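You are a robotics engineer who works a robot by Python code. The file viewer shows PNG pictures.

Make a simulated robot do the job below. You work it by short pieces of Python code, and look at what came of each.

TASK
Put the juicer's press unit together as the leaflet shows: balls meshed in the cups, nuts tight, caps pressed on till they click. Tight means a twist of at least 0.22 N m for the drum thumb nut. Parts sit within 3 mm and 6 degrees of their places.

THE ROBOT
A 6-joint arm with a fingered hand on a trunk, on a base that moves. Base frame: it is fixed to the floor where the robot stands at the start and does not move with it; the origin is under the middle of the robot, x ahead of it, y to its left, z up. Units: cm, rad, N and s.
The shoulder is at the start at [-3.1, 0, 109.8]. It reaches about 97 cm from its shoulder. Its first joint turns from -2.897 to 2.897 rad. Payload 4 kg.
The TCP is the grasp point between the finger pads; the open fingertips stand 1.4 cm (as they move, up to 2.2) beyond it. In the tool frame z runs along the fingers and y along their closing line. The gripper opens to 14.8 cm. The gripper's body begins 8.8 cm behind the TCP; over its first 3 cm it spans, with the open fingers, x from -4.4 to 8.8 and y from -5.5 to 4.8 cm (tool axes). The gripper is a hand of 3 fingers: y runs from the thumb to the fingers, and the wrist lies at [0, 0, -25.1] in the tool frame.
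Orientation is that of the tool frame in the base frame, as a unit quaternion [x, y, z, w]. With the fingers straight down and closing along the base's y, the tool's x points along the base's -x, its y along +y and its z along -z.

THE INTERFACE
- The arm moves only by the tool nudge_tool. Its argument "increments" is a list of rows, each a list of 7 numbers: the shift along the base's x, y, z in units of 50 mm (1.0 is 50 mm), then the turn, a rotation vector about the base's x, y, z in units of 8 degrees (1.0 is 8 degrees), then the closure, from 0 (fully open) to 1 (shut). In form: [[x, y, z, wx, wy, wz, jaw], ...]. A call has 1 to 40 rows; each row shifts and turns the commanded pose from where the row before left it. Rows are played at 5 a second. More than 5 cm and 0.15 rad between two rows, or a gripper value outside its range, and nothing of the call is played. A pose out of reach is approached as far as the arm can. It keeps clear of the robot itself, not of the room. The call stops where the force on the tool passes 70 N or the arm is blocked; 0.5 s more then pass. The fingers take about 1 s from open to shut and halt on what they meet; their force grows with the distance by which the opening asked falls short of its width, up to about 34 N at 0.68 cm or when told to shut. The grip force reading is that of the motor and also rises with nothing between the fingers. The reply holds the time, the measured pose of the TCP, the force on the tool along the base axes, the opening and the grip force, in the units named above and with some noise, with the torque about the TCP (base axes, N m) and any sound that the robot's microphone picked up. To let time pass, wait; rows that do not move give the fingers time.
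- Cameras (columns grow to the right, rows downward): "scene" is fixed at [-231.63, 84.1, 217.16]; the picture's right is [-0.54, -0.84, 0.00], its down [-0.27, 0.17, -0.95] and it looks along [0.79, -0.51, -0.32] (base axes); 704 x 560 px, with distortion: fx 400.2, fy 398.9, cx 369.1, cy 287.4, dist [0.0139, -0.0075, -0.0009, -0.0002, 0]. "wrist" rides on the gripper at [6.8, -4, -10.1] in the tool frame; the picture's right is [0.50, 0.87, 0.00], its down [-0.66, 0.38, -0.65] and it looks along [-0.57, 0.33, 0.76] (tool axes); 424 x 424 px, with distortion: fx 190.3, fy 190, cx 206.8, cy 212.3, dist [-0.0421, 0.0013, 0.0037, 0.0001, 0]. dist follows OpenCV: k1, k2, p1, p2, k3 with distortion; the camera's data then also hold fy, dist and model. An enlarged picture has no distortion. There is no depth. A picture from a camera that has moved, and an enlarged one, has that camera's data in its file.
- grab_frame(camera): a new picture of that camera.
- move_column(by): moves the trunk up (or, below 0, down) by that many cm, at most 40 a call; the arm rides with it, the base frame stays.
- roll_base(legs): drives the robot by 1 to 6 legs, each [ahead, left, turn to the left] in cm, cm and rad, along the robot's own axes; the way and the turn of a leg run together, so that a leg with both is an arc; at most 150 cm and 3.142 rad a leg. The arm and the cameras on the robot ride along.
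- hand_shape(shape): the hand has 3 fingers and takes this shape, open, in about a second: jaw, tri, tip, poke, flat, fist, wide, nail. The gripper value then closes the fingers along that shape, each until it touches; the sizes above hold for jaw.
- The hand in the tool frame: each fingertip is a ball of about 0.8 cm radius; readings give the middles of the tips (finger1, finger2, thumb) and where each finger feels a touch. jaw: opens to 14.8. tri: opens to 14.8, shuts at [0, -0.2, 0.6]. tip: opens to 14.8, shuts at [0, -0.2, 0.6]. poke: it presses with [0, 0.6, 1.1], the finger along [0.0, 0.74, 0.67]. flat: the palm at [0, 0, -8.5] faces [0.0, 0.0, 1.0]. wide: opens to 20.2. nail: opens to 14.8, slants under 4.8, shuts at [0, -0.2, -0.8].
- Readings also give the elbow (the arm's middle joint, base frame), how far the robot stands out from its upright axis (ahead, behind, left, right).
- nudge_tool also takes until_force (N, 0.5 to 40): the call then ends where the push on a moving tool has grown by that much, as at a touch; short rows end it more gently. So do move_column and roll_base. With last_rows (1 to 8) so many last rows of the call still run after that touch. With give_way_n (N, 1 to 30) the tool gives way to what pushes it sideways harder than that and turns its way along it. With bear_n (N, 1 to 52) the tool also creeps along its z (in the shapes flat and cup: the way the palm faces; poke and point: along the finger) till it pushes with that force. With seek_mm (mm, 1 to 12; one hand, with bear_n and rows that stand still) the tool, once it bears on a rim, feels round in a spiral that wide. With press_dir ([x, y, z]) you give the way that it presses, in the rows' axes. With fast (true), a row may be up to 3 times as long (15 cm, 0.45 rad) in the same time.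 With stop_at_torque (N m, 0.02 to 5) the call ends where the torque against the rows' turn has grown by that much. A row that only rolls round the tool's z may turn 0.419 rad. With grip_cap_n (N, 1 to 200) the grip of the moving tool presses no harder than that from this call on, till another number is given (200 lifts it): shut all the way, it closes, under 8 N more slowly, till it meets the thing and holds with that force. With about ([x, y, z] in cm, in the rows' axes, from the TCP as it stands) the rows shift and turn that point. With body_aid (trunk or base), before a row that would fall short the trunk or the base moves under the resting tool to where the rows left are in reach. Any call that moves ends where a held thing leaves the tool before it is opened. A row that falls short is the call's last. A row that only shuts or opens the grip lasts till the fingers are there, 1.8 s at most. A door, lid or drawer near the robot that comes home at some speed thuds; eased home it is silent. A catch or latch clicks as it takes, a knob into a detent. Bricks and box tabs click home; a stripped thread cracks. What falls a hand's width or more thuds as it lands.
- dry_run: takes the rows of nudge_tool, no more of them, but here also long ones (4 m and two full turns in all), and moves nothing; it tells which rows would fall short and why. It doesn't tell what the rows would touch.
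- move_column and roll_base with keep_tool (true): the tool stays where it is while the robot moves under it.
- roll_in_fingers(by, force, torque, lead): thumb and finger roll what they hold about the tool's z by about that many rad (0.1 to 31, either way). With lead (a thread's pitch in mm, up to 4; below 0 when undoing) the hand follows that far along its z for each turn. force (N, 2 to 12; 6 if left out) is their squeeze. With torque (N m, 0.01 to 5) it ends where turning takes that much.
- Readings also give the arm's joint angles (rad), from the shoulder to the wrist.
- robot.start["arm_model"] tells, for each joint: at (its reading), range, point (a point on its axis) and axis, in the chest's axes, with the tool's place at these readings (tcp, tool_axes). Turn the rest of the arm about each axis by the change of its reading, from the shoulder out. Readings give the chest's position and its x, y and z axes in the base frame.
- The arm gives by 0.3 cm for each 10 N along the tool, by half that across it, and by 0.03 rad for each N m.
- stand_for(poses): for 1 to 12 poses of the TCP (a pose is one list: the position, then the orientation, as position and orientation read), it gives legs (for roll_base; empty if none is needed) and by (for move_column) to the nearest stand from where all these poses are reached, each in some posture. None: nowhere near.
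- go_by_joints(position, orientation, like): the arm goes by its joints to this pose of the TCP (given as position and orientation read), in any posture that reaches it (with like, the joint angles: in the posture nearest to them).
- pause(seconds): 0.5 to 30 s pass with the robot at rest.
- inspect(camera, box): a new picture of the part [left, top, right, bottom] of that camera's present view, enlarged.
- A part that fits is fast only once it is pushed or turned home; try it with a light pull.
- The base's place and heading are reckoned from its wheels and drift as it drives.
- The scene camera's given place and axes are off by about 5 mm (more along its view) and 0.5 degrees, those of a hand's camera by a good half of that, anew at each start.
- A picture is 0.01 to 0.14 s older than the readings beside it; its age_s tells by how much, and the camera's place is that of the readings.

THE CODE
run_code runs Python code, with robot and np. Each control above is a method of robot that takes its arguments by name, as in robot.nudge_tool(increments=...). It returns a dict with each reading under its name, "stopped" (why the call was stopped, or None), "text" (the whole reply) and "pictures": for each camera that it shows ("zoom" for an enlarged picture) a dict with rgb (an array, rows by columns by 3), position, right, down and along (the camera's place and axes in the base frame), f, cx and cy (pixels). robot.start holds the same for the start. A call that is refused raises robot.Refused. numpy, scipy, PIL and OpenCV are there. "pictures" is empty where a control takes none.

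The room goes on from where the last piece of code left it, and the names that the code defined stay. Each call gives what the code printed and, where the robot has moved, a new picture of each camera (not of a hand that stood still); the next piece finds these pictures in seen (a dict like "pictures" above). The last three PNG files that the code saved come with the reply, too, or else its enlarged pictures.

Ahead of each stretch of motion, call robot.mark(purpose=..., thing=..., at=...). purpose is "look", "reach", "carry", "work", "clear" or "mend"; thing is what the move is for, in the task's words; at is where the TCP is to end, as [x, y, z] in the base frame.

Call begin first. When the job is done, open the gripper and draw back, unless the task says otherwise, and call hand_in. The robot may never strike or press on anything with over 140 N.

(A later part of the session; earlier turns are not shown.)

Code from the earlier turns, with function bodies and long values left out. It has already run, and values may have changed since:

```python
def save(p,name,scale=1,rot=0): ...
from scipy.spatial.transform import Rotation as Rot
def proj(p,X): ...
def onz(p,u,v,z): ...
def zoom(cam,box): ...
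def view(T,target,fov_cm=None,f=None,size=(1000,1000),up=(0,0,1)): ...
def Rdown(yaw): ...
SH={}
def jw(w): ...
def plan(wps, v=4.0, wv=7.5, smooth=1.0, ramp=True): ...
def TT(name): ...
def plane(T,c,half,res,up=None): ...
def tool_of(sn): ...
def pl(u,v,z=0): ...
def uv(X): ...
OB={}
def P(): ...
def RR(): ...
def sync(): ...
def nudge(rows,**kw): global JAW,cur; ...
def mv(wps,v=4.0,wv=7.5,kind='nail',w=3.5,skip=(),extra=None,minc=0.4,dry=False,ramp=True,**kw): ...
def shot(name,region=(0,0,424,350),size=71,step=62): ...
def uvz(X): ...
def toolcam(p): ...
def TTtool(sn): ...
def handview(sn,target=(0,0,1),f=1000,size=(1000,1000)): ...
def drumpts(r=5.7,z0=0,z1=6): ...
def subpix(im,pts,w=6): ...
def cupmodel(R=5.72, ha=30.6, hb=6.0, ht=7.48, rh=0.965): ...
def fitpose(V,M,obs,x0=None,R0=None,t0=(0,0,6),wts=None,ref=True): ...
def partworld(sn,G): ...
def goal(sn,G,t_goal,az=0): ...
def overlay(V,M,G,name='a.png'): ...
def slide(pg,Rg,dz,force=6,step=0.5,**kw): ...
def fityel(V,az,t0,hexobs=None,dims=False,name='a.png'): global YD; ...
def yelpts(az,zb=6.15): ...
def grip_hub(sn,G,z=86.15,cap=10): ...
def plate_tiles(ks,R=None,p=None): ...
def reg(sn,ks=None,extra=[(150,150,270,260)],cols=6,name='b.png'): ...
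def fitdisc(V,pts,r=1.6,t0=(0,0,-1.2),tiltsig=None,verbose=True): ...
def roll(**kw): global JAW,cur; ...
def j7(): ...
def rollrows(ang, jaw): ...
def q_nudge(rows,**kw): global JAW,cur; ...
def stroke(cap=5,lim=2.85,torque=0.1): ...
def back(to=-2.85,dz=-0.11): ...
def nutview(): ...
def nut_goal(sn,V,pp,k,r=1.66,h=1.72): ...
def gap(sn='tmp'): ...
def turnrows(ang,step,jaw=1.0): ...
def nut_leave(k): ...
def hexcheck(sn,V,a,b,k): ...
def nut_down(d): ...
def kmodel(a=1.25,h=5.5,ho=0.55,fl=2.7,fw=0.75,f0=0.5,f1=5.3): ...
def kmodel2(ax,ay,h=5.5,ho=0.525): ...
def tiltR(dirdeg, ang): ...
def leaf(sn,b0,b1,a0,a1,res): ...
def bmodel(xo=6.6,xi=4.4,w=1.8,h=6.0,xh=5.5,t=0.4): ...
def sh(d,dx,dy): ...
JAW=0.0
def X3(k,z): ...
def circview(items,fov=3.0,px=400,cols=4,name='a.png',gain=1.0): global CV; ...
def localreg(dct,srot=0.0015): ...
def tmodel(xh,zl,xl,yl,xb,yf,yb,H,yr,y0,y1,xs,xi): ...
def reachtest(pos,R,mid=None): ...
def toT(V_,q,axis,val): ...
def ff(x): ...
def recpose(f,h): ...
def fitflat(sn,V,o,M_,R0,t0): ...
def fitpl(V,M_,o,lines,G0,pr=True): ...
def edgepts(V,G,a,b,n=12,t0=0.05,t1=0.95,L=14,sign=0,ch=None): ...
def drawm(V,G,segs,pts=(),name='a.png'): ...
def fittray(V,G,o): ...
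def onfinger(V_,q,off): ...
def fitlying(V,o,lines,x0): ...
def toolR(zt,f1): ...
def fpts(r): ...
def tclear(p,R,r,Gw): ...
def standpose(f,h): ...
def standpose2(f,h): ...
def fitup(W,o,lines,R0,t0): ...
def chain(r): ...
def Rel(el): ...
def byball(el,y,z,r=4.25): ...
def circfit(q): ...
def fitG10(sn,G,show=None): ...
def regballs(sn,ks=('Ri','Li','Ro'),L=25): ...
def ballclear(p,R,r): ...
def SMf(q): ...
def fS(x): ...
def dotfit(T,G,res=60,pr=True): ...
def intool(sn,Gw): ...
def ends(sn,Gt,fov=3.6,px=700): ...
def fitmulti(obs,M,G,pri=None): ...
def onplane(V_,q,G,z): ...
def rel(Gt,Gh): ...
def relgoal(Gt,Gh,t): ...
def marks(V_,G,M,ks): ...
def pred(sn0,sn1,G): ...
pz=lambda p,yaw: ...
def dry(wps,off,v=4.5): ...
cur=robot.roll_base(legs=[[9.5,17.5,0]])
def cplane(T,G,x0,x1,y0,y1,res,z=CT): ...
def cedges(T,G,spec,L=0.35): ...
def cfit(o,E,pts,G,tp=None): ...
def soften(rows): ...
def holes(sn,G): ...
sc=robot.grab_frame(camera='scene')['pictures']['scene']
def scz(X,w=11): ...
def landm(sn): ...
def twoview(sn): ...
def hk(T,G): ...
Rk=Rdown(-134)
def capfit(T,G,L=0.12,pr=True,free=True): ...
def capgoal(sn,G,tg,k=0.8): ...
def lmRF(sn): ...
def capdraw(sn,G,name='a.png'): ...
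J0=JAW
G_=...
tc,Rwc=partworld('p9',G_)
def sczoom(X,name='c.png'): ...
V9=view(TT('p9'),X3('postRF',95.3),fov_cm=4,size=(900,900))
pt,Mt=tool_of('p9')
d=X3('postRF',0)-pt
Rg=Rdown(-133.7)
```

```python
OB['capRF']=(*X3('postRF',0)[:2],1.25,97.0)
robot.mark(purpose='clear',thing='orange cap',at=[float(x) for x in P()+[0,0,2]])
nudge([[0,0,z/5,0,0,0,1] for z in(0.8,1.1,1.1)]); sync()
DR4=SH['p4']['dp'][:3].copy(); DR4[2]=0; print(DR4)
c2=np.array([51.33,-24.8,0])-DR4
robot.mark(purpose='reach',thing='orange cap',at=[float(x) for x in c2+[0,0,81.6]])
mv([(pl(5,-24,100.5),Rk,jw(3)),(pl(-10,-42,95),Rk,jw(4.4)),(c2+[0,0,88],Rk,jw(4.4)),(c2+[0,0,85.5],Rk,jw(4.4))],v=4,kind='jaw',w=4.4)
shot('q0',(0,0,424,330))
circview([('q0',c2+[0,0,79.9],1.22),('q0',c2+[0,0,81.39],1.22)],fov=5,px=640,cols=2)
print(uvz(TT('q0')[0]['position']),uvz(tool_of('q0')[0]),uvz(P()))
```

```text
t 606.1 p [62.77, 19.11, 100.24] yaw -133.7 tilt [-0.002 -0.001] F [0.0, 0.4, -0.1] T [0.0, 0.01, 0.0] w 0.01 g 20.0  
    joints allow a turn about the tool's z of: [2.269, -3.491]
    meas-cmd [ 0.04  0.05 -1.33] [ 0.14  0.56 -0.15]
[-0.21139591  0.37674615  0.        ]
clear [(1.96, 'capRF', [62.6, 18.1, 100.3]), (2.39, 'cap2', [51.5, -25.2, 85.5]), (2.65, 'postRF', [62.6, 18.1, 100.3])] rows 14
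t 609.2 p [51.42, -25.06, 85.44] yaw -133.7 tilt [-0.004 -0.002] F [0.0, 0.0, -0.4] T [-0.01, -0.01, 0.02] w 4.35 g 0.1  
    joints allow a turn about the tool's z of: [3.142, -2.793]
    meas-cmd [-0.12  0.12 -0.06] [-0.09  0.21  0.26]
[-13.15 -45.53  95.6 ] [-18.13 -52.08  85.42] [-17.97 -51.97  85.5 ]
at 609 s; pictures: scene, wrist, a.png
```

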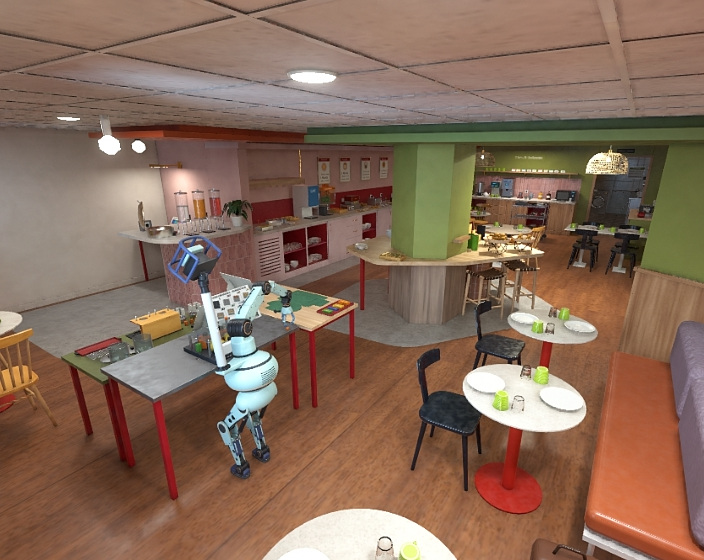

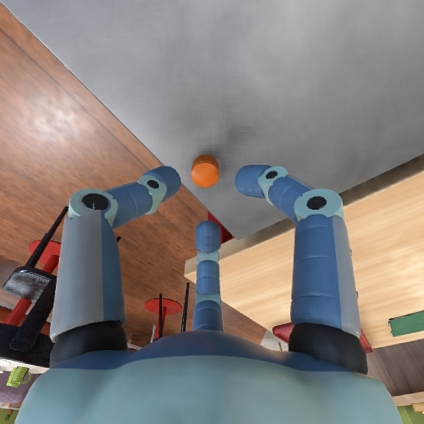

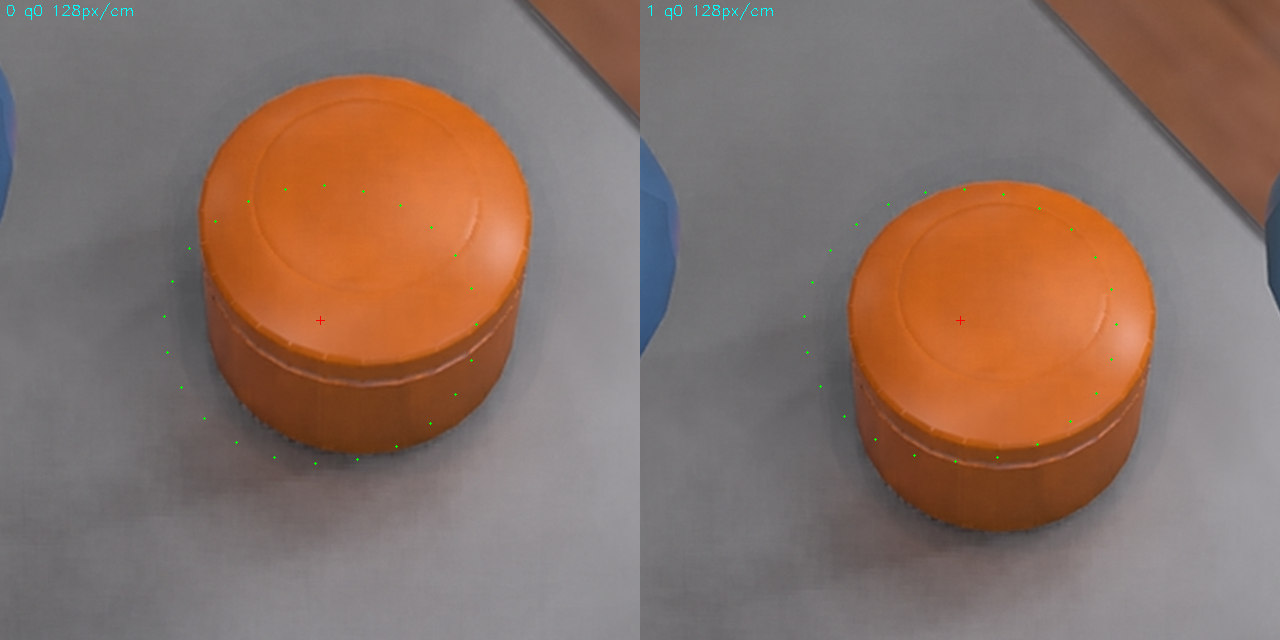

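```python
cb=onz(CV[0][2],361,311,79.9); ct=onz(CV[1][2],362,312,81.39); print(uvz(cb),uvz(ct))
pt,Mt=tool_of('q0'); cp=(cb+ct)/2
pg=P()+np.array([cp[0]-pt[0],cp[1]-pt[1],(79.9+1.66)-pt[2]]); Rg=RR()
mv([(pg+[0,0,1.5],Rg,jw(4.0)),(pg,Rg,jw(3.6))],v=1.2,kind='jaw',w=3.6,skip=('cap2',),until_force=4)
nudge([[0,0,0,0,0,0,j] for j in (1,1,1)],grip_cap_n=7)
print(cur['fingertips'],cur.get('touch'))
assert cur.get('touch') and all(t is not None for t in cur['touch']) and 1.6<cur['grip_width']<2.7
OB.pop('cap2')
tgt=X3('postLN',98.9)-DR4
robot.mark(purpose='carry',thing='orange cap',at=[float(x) for x in tgt-[0,0,2.2]])
nudge([[0,0,z/5,0,0,0,1] for z in(0.3,0.7,1.2)],grip_cap_n=12)
mv([(pl(-17,-49,88),Rk,1),(pl(-13,-32,99),Rk,1),(pl(-10.5,-20,100.8),Rk,1),(pl(-9,3,100.8),Rk,1),(tgt+[0.3,-1,1.2],Rk,1),(tgt,Rk,1)],v=2.6,kind='jaw',w=2.4)
print(cur['fingertips'],cur.get('touch'))
shot('q1',(0,0,424,300)); SH['q1']['dp']=np.r_[DR4,0,0,0]
Gc=(Rot.from_euler('x',180,degrees=True),np.array([0,0,1.55]))
for L in(0.25,0.1): Gc=capfit(TTtool('q1'),Gc,L=L)
capdraw('q1',Gc,'b.png')
def lmLN(sn): circview([(sn,X3('postLN',94.55),0.88),(sn,X3('postLN',83.4),0.88),(sn,X3('shLN',93.4),1.67),(sn,X3('pinNL',86.6),0.25),(sn,X3('sqL',89),0.6),(sn,X3('shLF',93.4),1.67),(sn,X3('shRN',93.4),1.67),(sn,X3('postRN',94.55),0.88)],fov=3,px=360,cols=4)
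lmLN('q1')
```

```text
[-18.28 -51.84  79.9 ] [-18.28 -51.83  81.39]
clear [(25.85, 'cover', [51.3, -25.0, 83.0]), (26.7, 'postRN', [51.3, -25.0, 83.0]), (27.09, 'plate', [51.3, -25.0, 81.6])] rows 5
t 611.4 p [51.4, -25.09, 81.49] yaw -133.7 tilt [-0.002 -0.001] F [-0.3, 0.2, 0.4] T [0.0, -0.02, -0.01] w 3.64 g 0.0  
    joints allow a turn about the tool's z of: [3.142, -2.793]
    meas-cmd [ 0.09 -0.08 -0.15] [-0.04  0.11  0.26]
t 613.0 p [51.39, -25.09, 81.49] yaw -133.8 tilt [-0.001 -0.003] F [-0.5, 0.9, 1.1] T [0.04, -0.01, -0.01] w 1.94 g 7.0  
    mean force: [-0.04, 0.02, 0.36]
    touch: [[1.24, 0.64, 0.52], [-0.95, 0.77, 0.53], [-0.04, -0.96, 0.51]]
    joints allow a turn about the tool's z of: [3.142, -2.793]
    meas-cmd [ 0.08 -0.08 -0.15] [-0.15  0.06  0.16]
[[1.61, 0.89, 0.49], [-1.55, 0.86, 0.51], [-0.04, -1.46, 0.55]] [[1.24, 0.64, 0.52], [-0.95, 0.77, 0.53], [-0.04, -0.96, 0.51]]
t 613.9 p [51.23, -24.95, 83.66] yaw -133.8 tilt [-0.001 -0.003] F [-0.1, -0.1, 0.4] T [-0.02, -0.01, -0.03] w 1.95 g 12.1  
    touch: [[1.18, 0.7, 0.56], [-0.92, 0.69, 0.52], [-0.02, -1.07, 0.46]]
    joints allow a turn about the tool's z of: [3.142, -2.793]
    meas-cmd [-0.08  0.06 -0.18] [-0.15  0.06  0.16]
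clear [(1.12, 'postLN', [31.2, 39.1, 98.9]), (2.3, 'cover', [31.2, 39.1, 98.9]), (4.64, 'knob', [38.8, 26.2, 100.8])] rows 30
t 620.2 p [31.18, 39.22, 98.74] yaw -133.6 tilt [-0.001 -0.003] F [1.0, 0.1, -0.4] T [-0.01, -0.02, -0.01] w 2.01 g 12.4  
    touch: [[1.26, 0.59, 0.44], [-0.89, 0.81, 0.54], [0.18, -0.9, 0.41]]
    joints allow a turn about the tool's z of: [1.571, -4.363]
    meas-cmd [-0.01  0.14 -0.16] [-0.15  0.06  0.41]
[[1.61, 0.89, 0.49], [-1.4, 0.85, 0.53], [0.03, -1.58, 0.51]] [[1.26, 0.59, 0.44], [-0.89, 0.81, 0.54], [0.18, -0.9, 0.41]]
cap n 40 axis [ 0.007 -0.005 -1.   ] bottom [0.051 0.216 1.433] sd [0.009 0.006 0.017 0.013 0.021] rms 1.26
cap n 42 axis [ 0.009  0.006 -1.   ] bottom [0.055 0.205 1.426] sd [0.008 0.007 0.016 0.013 0.02 ] rms 1.19
at 620 s; pictures: scene, wrist, b.png, a.png
```

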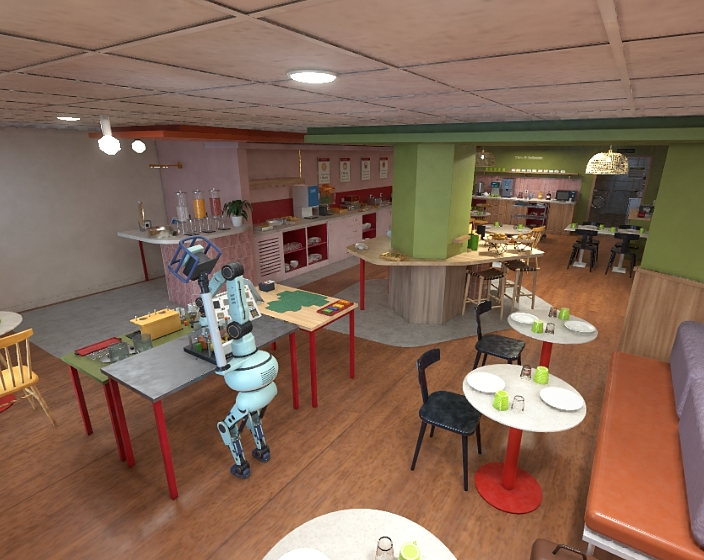

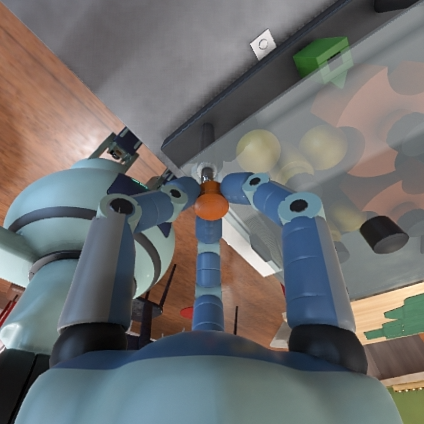

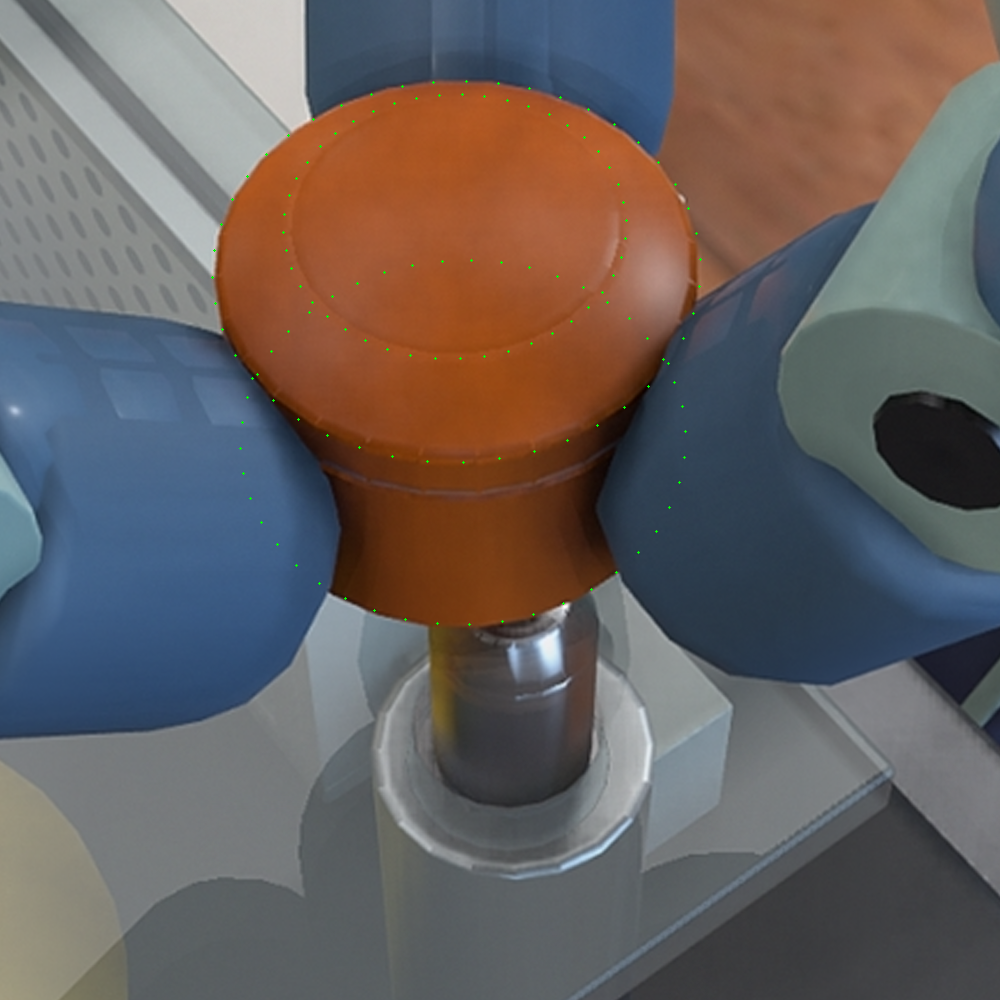

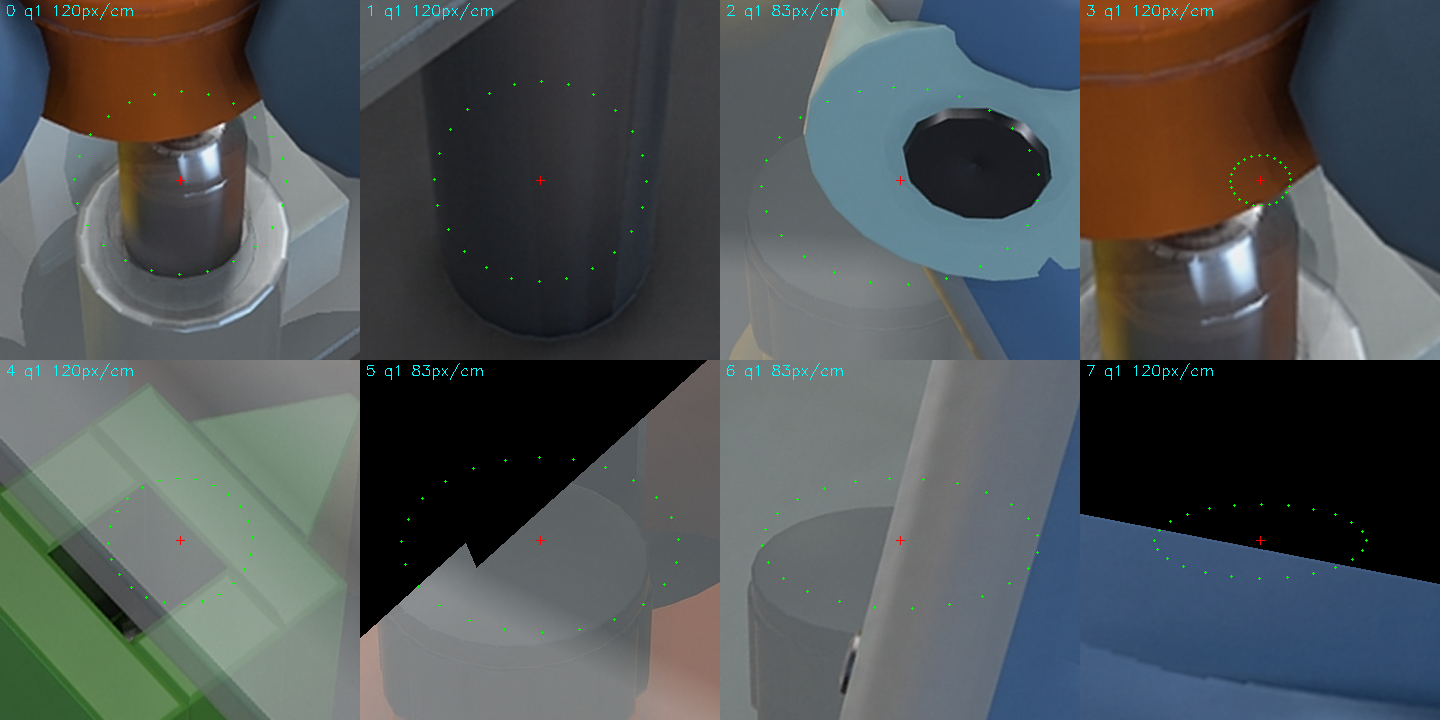

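```python
localreg({0:(183.5,238),1:(545,236),4:(137,563),5:(515,562),6:(888,571),2:(884,212)},srot=0.004)
tc,Rwc=partworld('q1',Gc); print('cap - pin',(uv(tc)-uv(X3('postLN',0))).round(3),tc[2]-96.38)
pG,RG=capgoal('q1',Gc,X3('postLN',96.62),k=0.6)
assert np.linalg.norm((pG-P())[:2])<0.9
nudge(plan([(pG,RG,1)],v=0.35,wv=0.8,ramp=False)+[[0,0,0,0,0,0,1]])
shot('q2',(0,0,424,300)); SH['q2']['dp']=SH['q1']['dp'].copy()
Gc=capfit(TTtool('q2'),Gc); tc,Rwc=partworld('q2',Gc); print('cap - pin',(uv(tc)-uv(X3('postLN',0))).round(3),tc[2]-96.38)
lmLN('q2')
```

```text
dt [-0.064 -0.383  0.262] drot [-0.01  0.04  0.17] res [0.023 0.013 0.034 0.017 0.004 0.017]
q1 tool [31.02 39.13 98.92] part origin [31.201 39.028 97.496] uv [-11.068  15.026] az(plate) 22.95 axis tilt deg (U,V) [0.78 0.01]
cap - pin [ 0.031 -0.484] 1.1163546099030697
q1 tool [31.02 39.13 98.92] part origin [31.201 39.028 97.496] uv [-11.068  15.026] az(plate) 22.95 axis tilt deg (U,V) [0.78 0.01]
delta [-0.23  0.43 -0.88] [ 0.19 -0.42  0.  ]
t 621.2 p [30.97, 39.61, 97.92] yaw -133.8 tilt [0.005 0.004] F [1.5, -1.5, 0.0] T [-0.04, -0.02, 0.03] w 1.99 g 11.7  
    touch: [[1.18, 0.65, 0.47], [-0.95, 0.79, 0.59], [0.12, -0.92, 0.51]]
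    joints allow a turn about the tool's z of: [1.571, -4.363]
    meas-cmd [ 0.01  0.1  -0.1 ] [0.05 0.15 0.16]
cap n 42 axis [ 0.008  0.006 -1.   ] bottom [0.061 0.205 1.422] sd [0.008 0.007 0.018 0.013 0.022] rms 1.25
q2 tool [30.74 39.31 98.19] part origin [30.933 39.219 96.771] uv [-11.238  15.308] az(plate) 22.88 axis tilt deg (U,V) [ 0.26 -0.2 ]
cap - pin [-0.139 -0.202] 0.39112801715918977
at 621 s; pictures: scene, wrist, a.png
```

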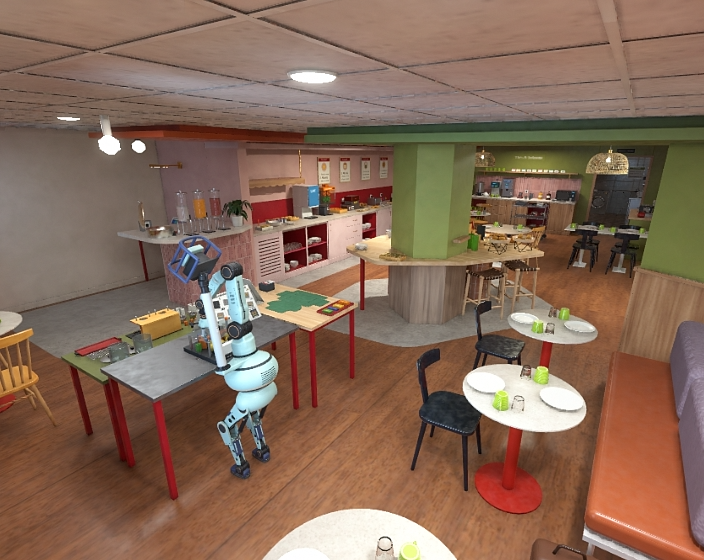

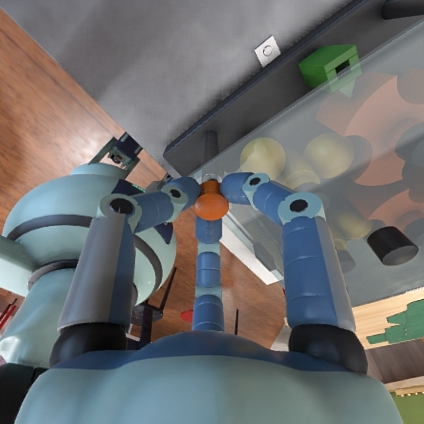

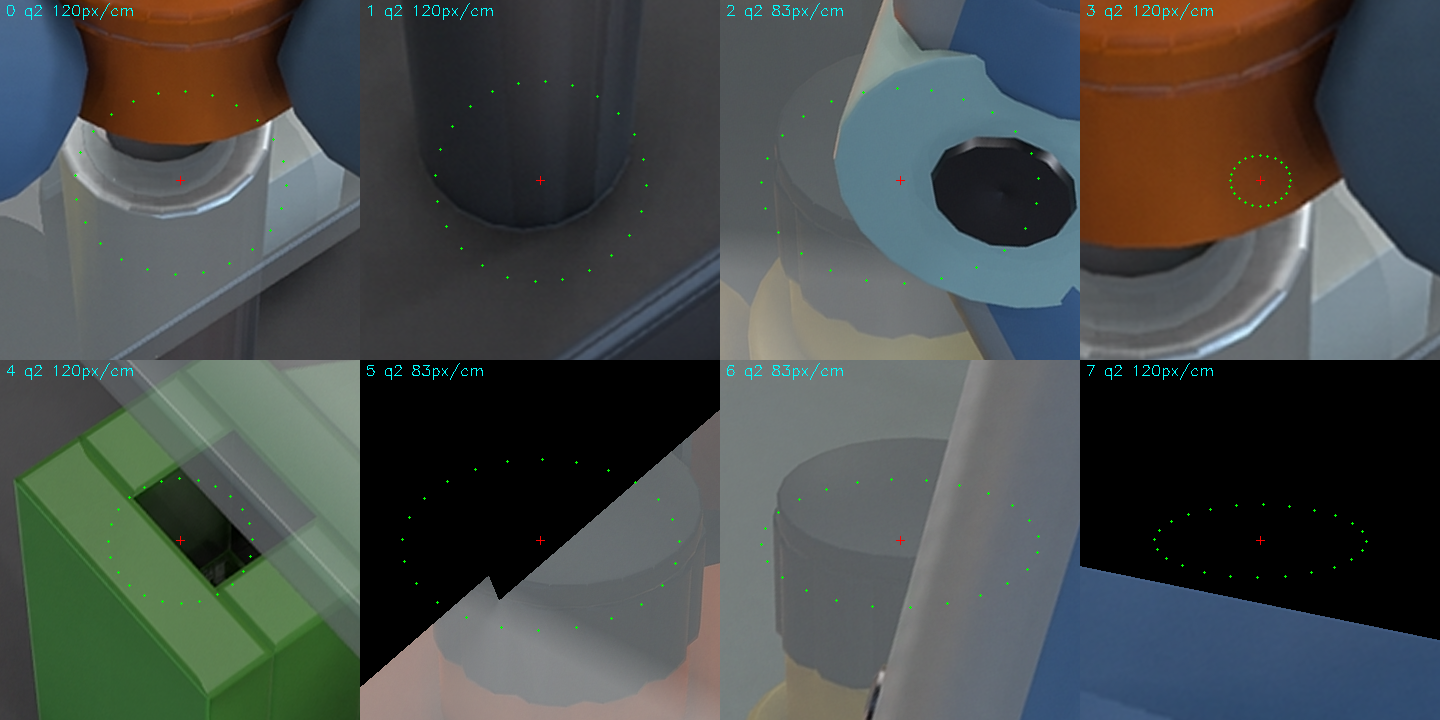

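```python
localreg({0:(166,122),1:(526,128),4:(225,508.5),5:(567,502),6:(913,501),2:(913,150)},srot=0.004)
tc,Rwc=partworld('q2',Gc); print('cap - pin',(uv(tc)-uv(X3('postLN',0))).round(3),tc[2]-96.38)
print(SH['q1']['pos'],SH['q1']['T'][0]['position'],SH['q2']['pos'],SH['q2']['T'][0]['position'])
save(handview('q2',(0,0,2),f=2600,size=(1000,1000)),'a.png')
```

```text
dt [ 0.036  0.369 -0.279] drot [0.03 0.21 0.01] res [0.038 0.015 0.02  0.064 0.015 0.098]
q2 tool [30.74 39.69 97.92] part origin [30.928 39.593 96.494] uv [-11.093  15.652] az(plate) 22.89 axis tilt deg (U,V) [ 0.44 -0.3 ]
cap - pin [0.005 0.143] 0.11419688353836932
[31.18 39.22 98.74] [ 33.1   46.86 108.73] [30.97 39.61 97.92] [ 32.77  46.97 108.06]
at 621 s; pictures: a.png
```

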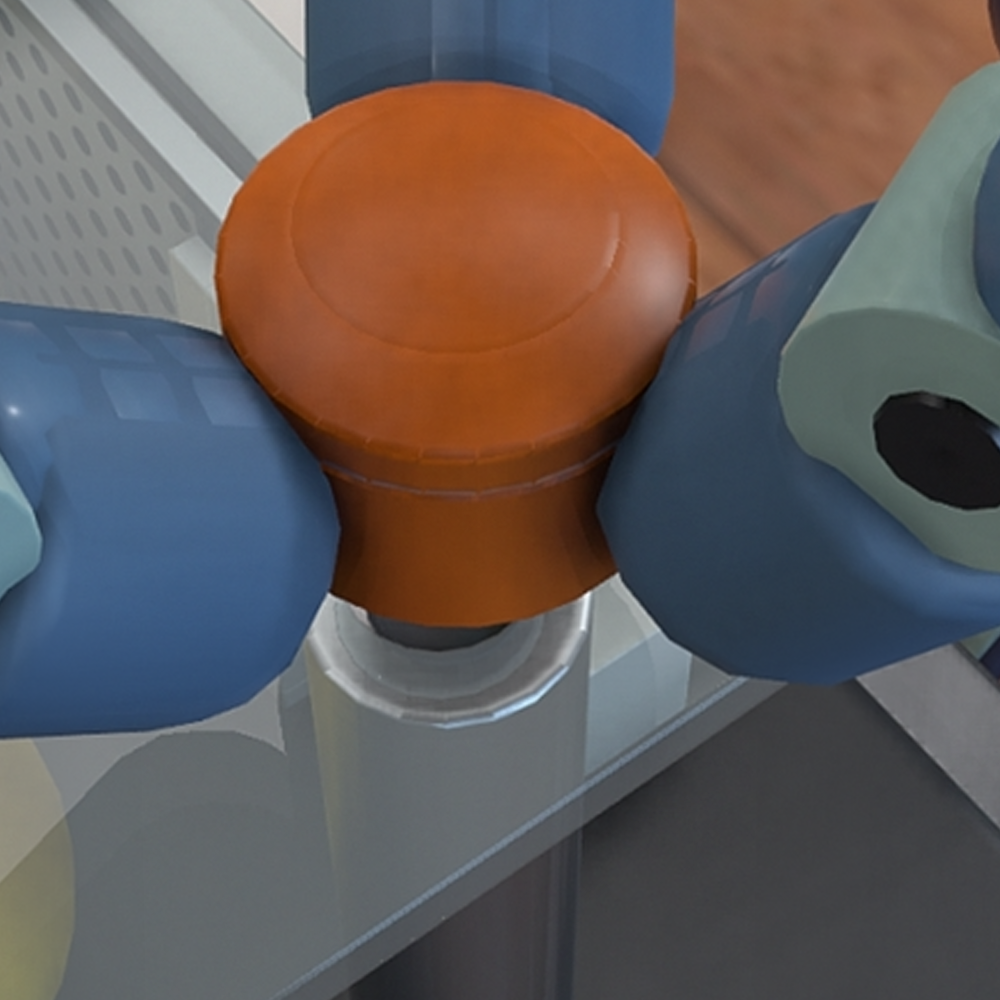

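```python
dxy=(X3('postLN',0)-tc)*0.85; dxy[2]=0
rows=[[float(dxy[0]/5),float(dxy[1]/5),0,0,0,0,1]]+[[0,0,-z/5,0,0,0,1] for z in [0.1,0.15,0.2,0.25,0.25,0.2,0.15,0.15,0.15]]
nudge(rows,until_force=4)
print(cur['fingertips'],cur.get('touch'))
shot('q3',(0,0,424,300)); SH['q3']['dp']=SH['q2']['dp'].copy()
Gc=capfit(TTtool('q3'),Gc,L=0.2); tc,Rwc=partworld('q3',Gc); print('cap - pin',(uv(tc)-uv(X3('postLN',0))).round(3),'above cover',tc[2]-95.05)
lmLN('q3'); save(handview('q3',(0,0,2),f=2600,size=(1000,1000)),'b.png')
```

```text
t 623.7 p [30.94, 39.46, 96.66] yaw -133.8 tilt [0.004 0.006] F [1.0, -0.7, 0.6] T [0.01, 0.02, 0.0] w 2.05 g 12.0 STOP stopped in row 10: the force on the tool changed by as much as was asked; the commanded pose now lies on the row's line, as far along as the tool got
    touch: [[1.14, 0.59, 0.55], [-0.9, 0.84, 0.51], [-0.03, -0.94, 0.52]]
    joints allow a turn about the tool's z of: [1.571, -4.363]
    stopped in row 10: the force on the tool changed by as much as was asked; the commanded pose now lies on the row's line, as far along as the tool got
[[1.61, 0.89, 0.49], [-1.4, 0.85, 0.53], [0.03, -1.4, 0.53]] [[1.14, 0.59, 0.55], [-0.9, 0.84, 0.51], [-0.03, -0.94, 0.52]]
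cap n 42 axis [ 0.013  0.021 -1.   ] bottom [0.039 0.231 1.411] sd [0.008 0.006 0.017 0.011 0.021] rms 1.24
q3 tool [30.65 39.62 96.59] part origin [30.842 39.5   95.177] uv [-11.209  15.602] az(plate) 23.06 axis tilt deg (U,V) [ 1.01 -1.08]
cap - pin [-0.111  0.093] above cover 0.12741307836095928
at 624 s; pictures: scene, wrist, a.png, b.png
```

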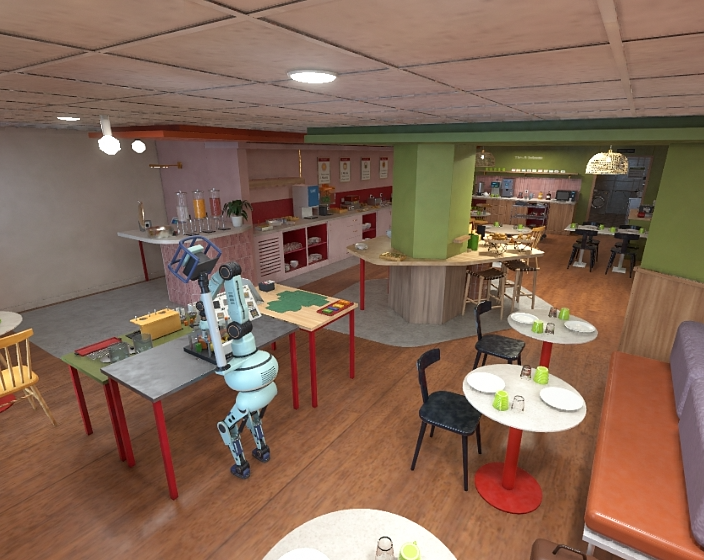

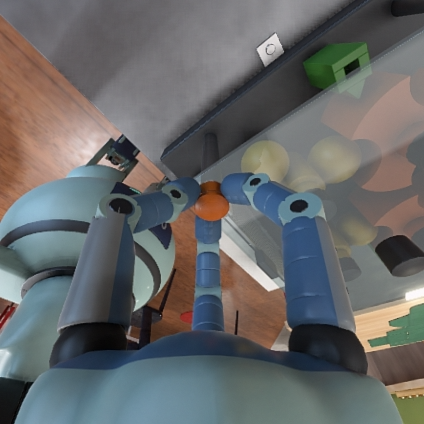

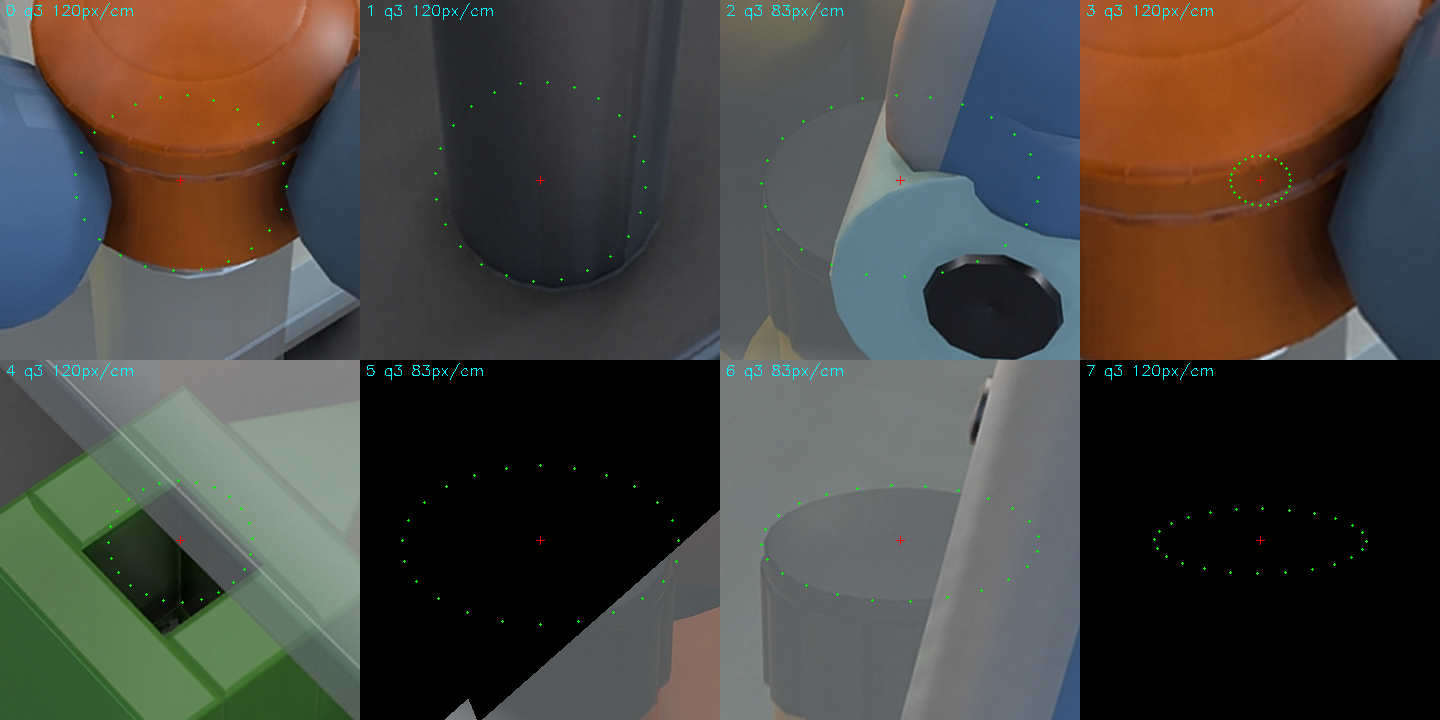

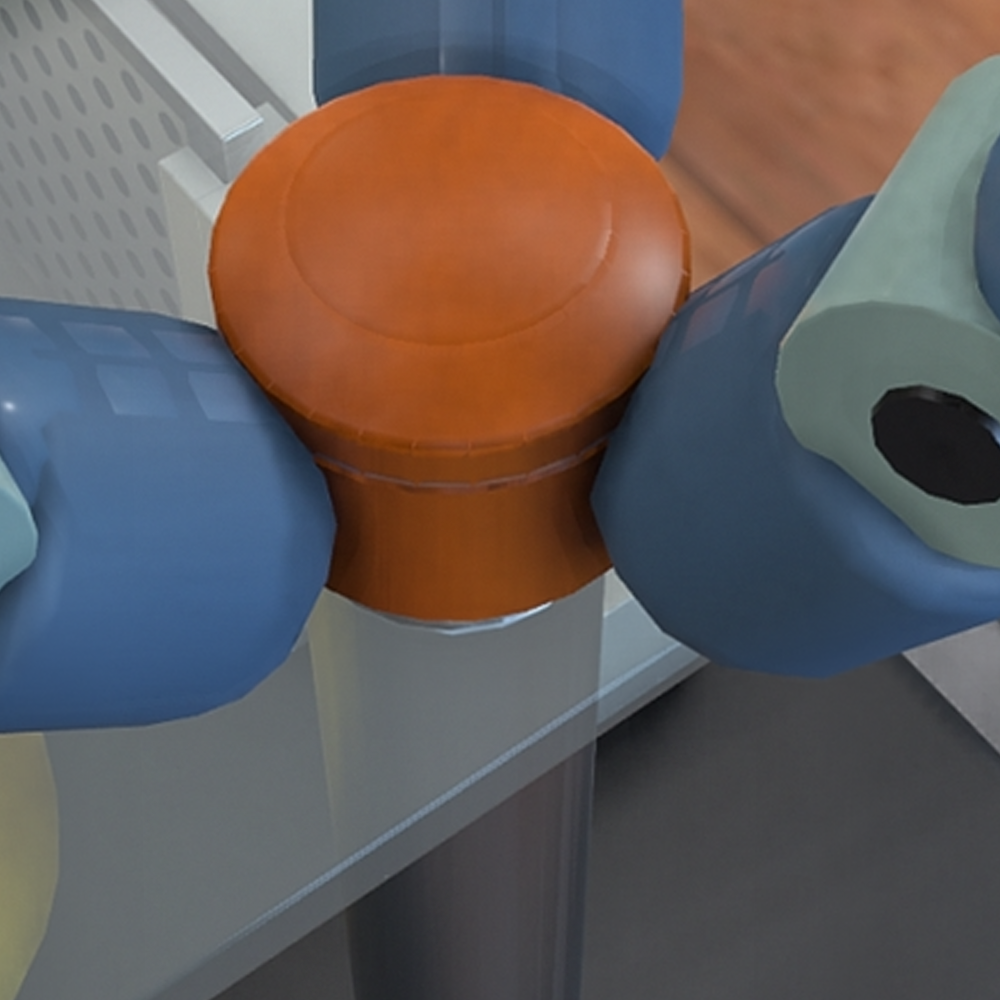

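```python
sh=RR().apply([0.05,0.2,0]); sh[2]=0; p0=P()
robot.mark(purpose='work',thing='orange cap',at=[float(x) for x in p0+sh+[0,0,1.9]])
nudge([[0,0,0,0,0,0,jw(3.2)],[0,0,0,0,0,0,jw(4.2)],[0,0,0.1/5,0,0,0,jw(4.4)]])
tips=np.array(cur['fingertips']); print(np.hypot(tips[:,0],tips[:,1]),cur.get('touch'))
assert np.hypot(tips[:,0],tips[:,1]).min()>2.6
nudge(plan([(p0+sh+[0,0,2.45],Rdown(-133.8),jw(4.4))],v=1.2,ramp=False)+[[0,0,0,0,0,0,j] for j in(0.88,1,1)],grip_cap_n=20)
print(cur['fingertips'],cur.get('touch'))
assert cur['grip_width']<0.3 and abs(cur['contact_force'][2])<4
nudge([[0,0,0,0,0,0,1]]*7,bear_n=35,press_dir=[0,0,-1]); print(cur['text'][-120:])
shot('q4',(100,60,320,300)); SH['q4']['dp']=SH['q2']['dp'].copy()
save(view(TT('q4'),X3('postLN',95.8),fov_cm=5,size=(900,900)),'b.png'); A1=sczoom(X3('postLN',96))
```

```text
t 625.6 p [31.05, 39.25, 96.76] yaw -133.8 tilt [0.004 0.006] F [-0.9, -0.1, 1.0] T [-0.02, -0.01, 0.03] w 4.77 g 0.0  
    touch: [[2.81, 2.04, 1.49], -, -]
    joints allow a turn about the tool's z of: [1.571, -4.363]
    meas-cmd [ 0.11 -0.21  0.  ] [0. 0. 0.]
[3.55866548 3.2262207  3.01006644] [[2.81, 2.04, 1.49], None, None]
t 628.7 p [31.13, 39.33, 99.02] yaw -133.8 tilt [0.004 0.006] F [-0.3, 0.0, 0.3] T [0.03, 0.0, 0.0] w 0.0 g 19.9  
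    mean force: [0.12, -0.04, 0.22]
    joints allow a turn about the tool's z of: [1.571, -4.363]
    meas-cmd [ 0.01 -0.03 -0.09] [ 0.35 -0.23 -0.04]
[[0.49, 0.31, 0.66], [-0.49, 0.29, 0.64], [-0.03, -0.56, 0.61]] None
t 630.3 p [31.13, 39.28, 98.67] yaw -133.7 tilt [0.005 0.009] F [-1.5, -1.2, 32.2] T [0.01, 0.09, -0.01] w 0.0 g 20.0  
    mean force: [-1.49, -0.74, 25.55]
    joints allow a turn about the tool's z of: [1.571, -4.363]
    heard: snap
 22.75, 110.23]
chest axes: [[0.9069, 0.3927, -0.1531], [-0.3973, 0.9177, 0.0002], [0.1405, 0.0606, 0.9882]]
heard: snap
at 630 s; pictures: scene, wrist, b.png, c.png
```

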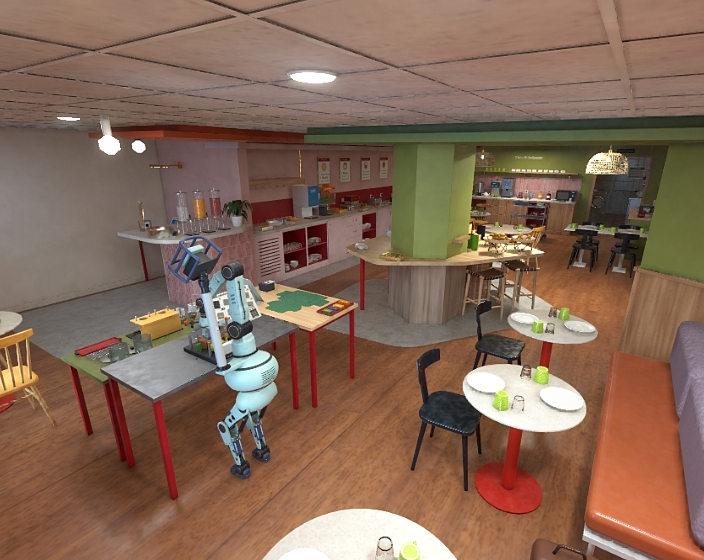

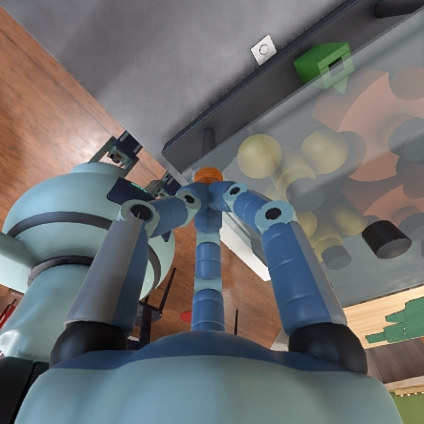

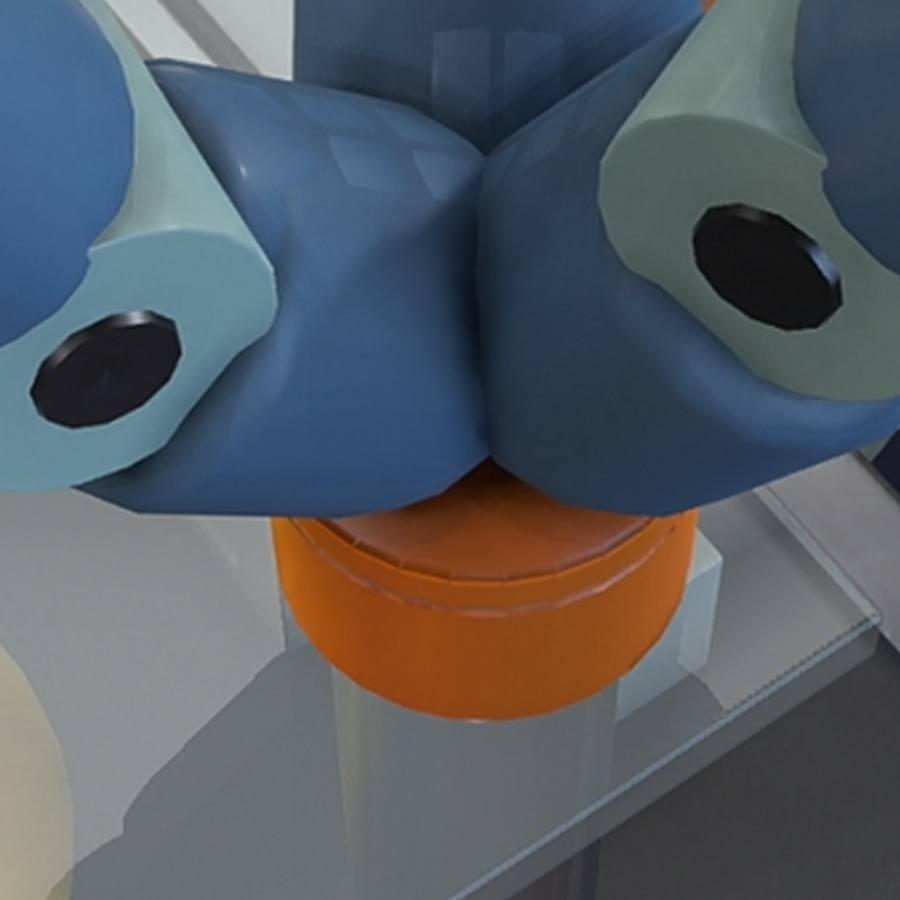

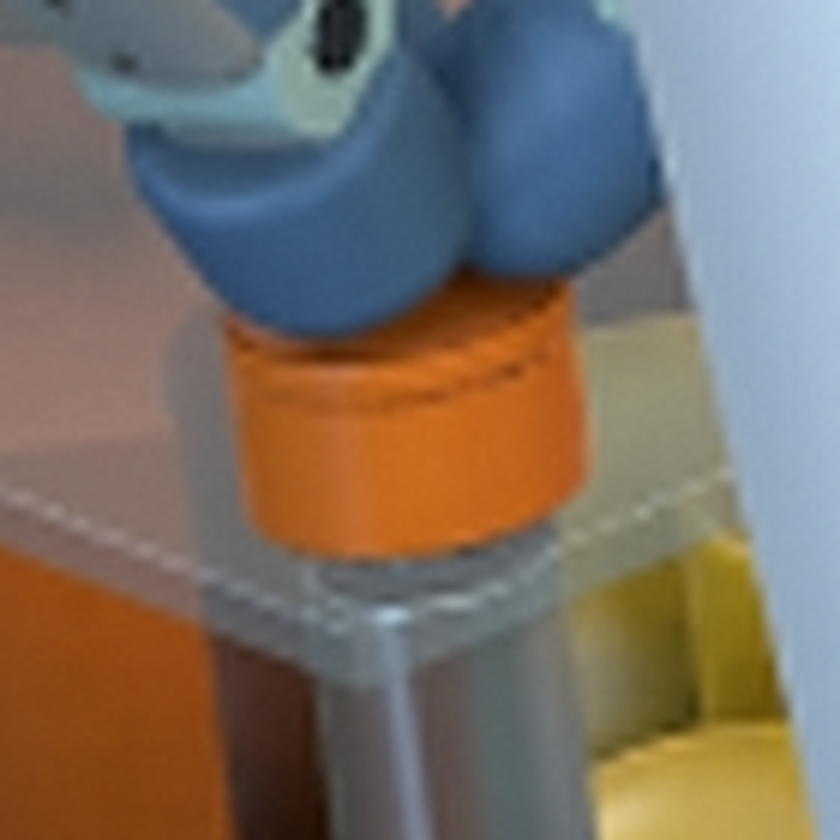

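```python
OB['capLN']=(*X3('postLN',0)[:2],1.25,97.0)
end=pl(4,14,116)
robot.mark(purpose='clear',thing='press unit',at=[float(x) for x in end])
nudge([[0,0,z/5,0,0,0,1] for z in(0.8,1.2,1.4)]); sync()
mv([(P()+[0,0,3],RR(),0.8),(end,Rdown(-134),0.0)],v=4,kind='jaw',w=None)
shot('z0',(0,0,424,350))
im,_=plane(TT('z0'),pl(0,0,90),(24,22),26); save(im,'a.png')
sc=robot.grab_frame(camera='scene')['pictures']['scene']; q=proj(sc,pl(0,0,90)); save(zoom('scene',[q[0]-50,q[1]-30,q[0]+42,q[1]+35]),'b.png',1.8)
save(zoom('scene',[50,270,370,430]),'c.png',2)
```

```text
t 631.3 p [31.02, 39.36, 100.94] yaw -133.6 tilt [0.005 0.004] F [0.5, 0.6, -0.6] T [0.02, -0.01, -0.01] w 0.0 g 19.7  
    joints allow a turn about the tool's z of: [1.571, -4.363]
    meas-cmd [-0.11  0.08 -1.13] [-0.26  0.01  0.1 ]
clear [(3.47, 'capLN', [31.0, 39.4, 101.9]), (4.11, 'postLN', [31.0, 39.4, 101.9]), (5.34, 'cover', [31.0, 39.4, 101.9])] rows 7
t 633.2 p [45.43, 43.84, 115.98] yaw -134.2 tilt [0. 0.] F [-0.5, 1.1, -0.3] T [-0.04, -0.03, -0.01] w 12.76 g 0.0  
    joints allow a turn about the tool's z of: [1.571, -4.189]
    meas-cmd [-0.   -0.25 -0.02] [ 0.   0.  -0.2]
at 633 s; pictures: scene, wrist, a.png, b.png, c.png
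```

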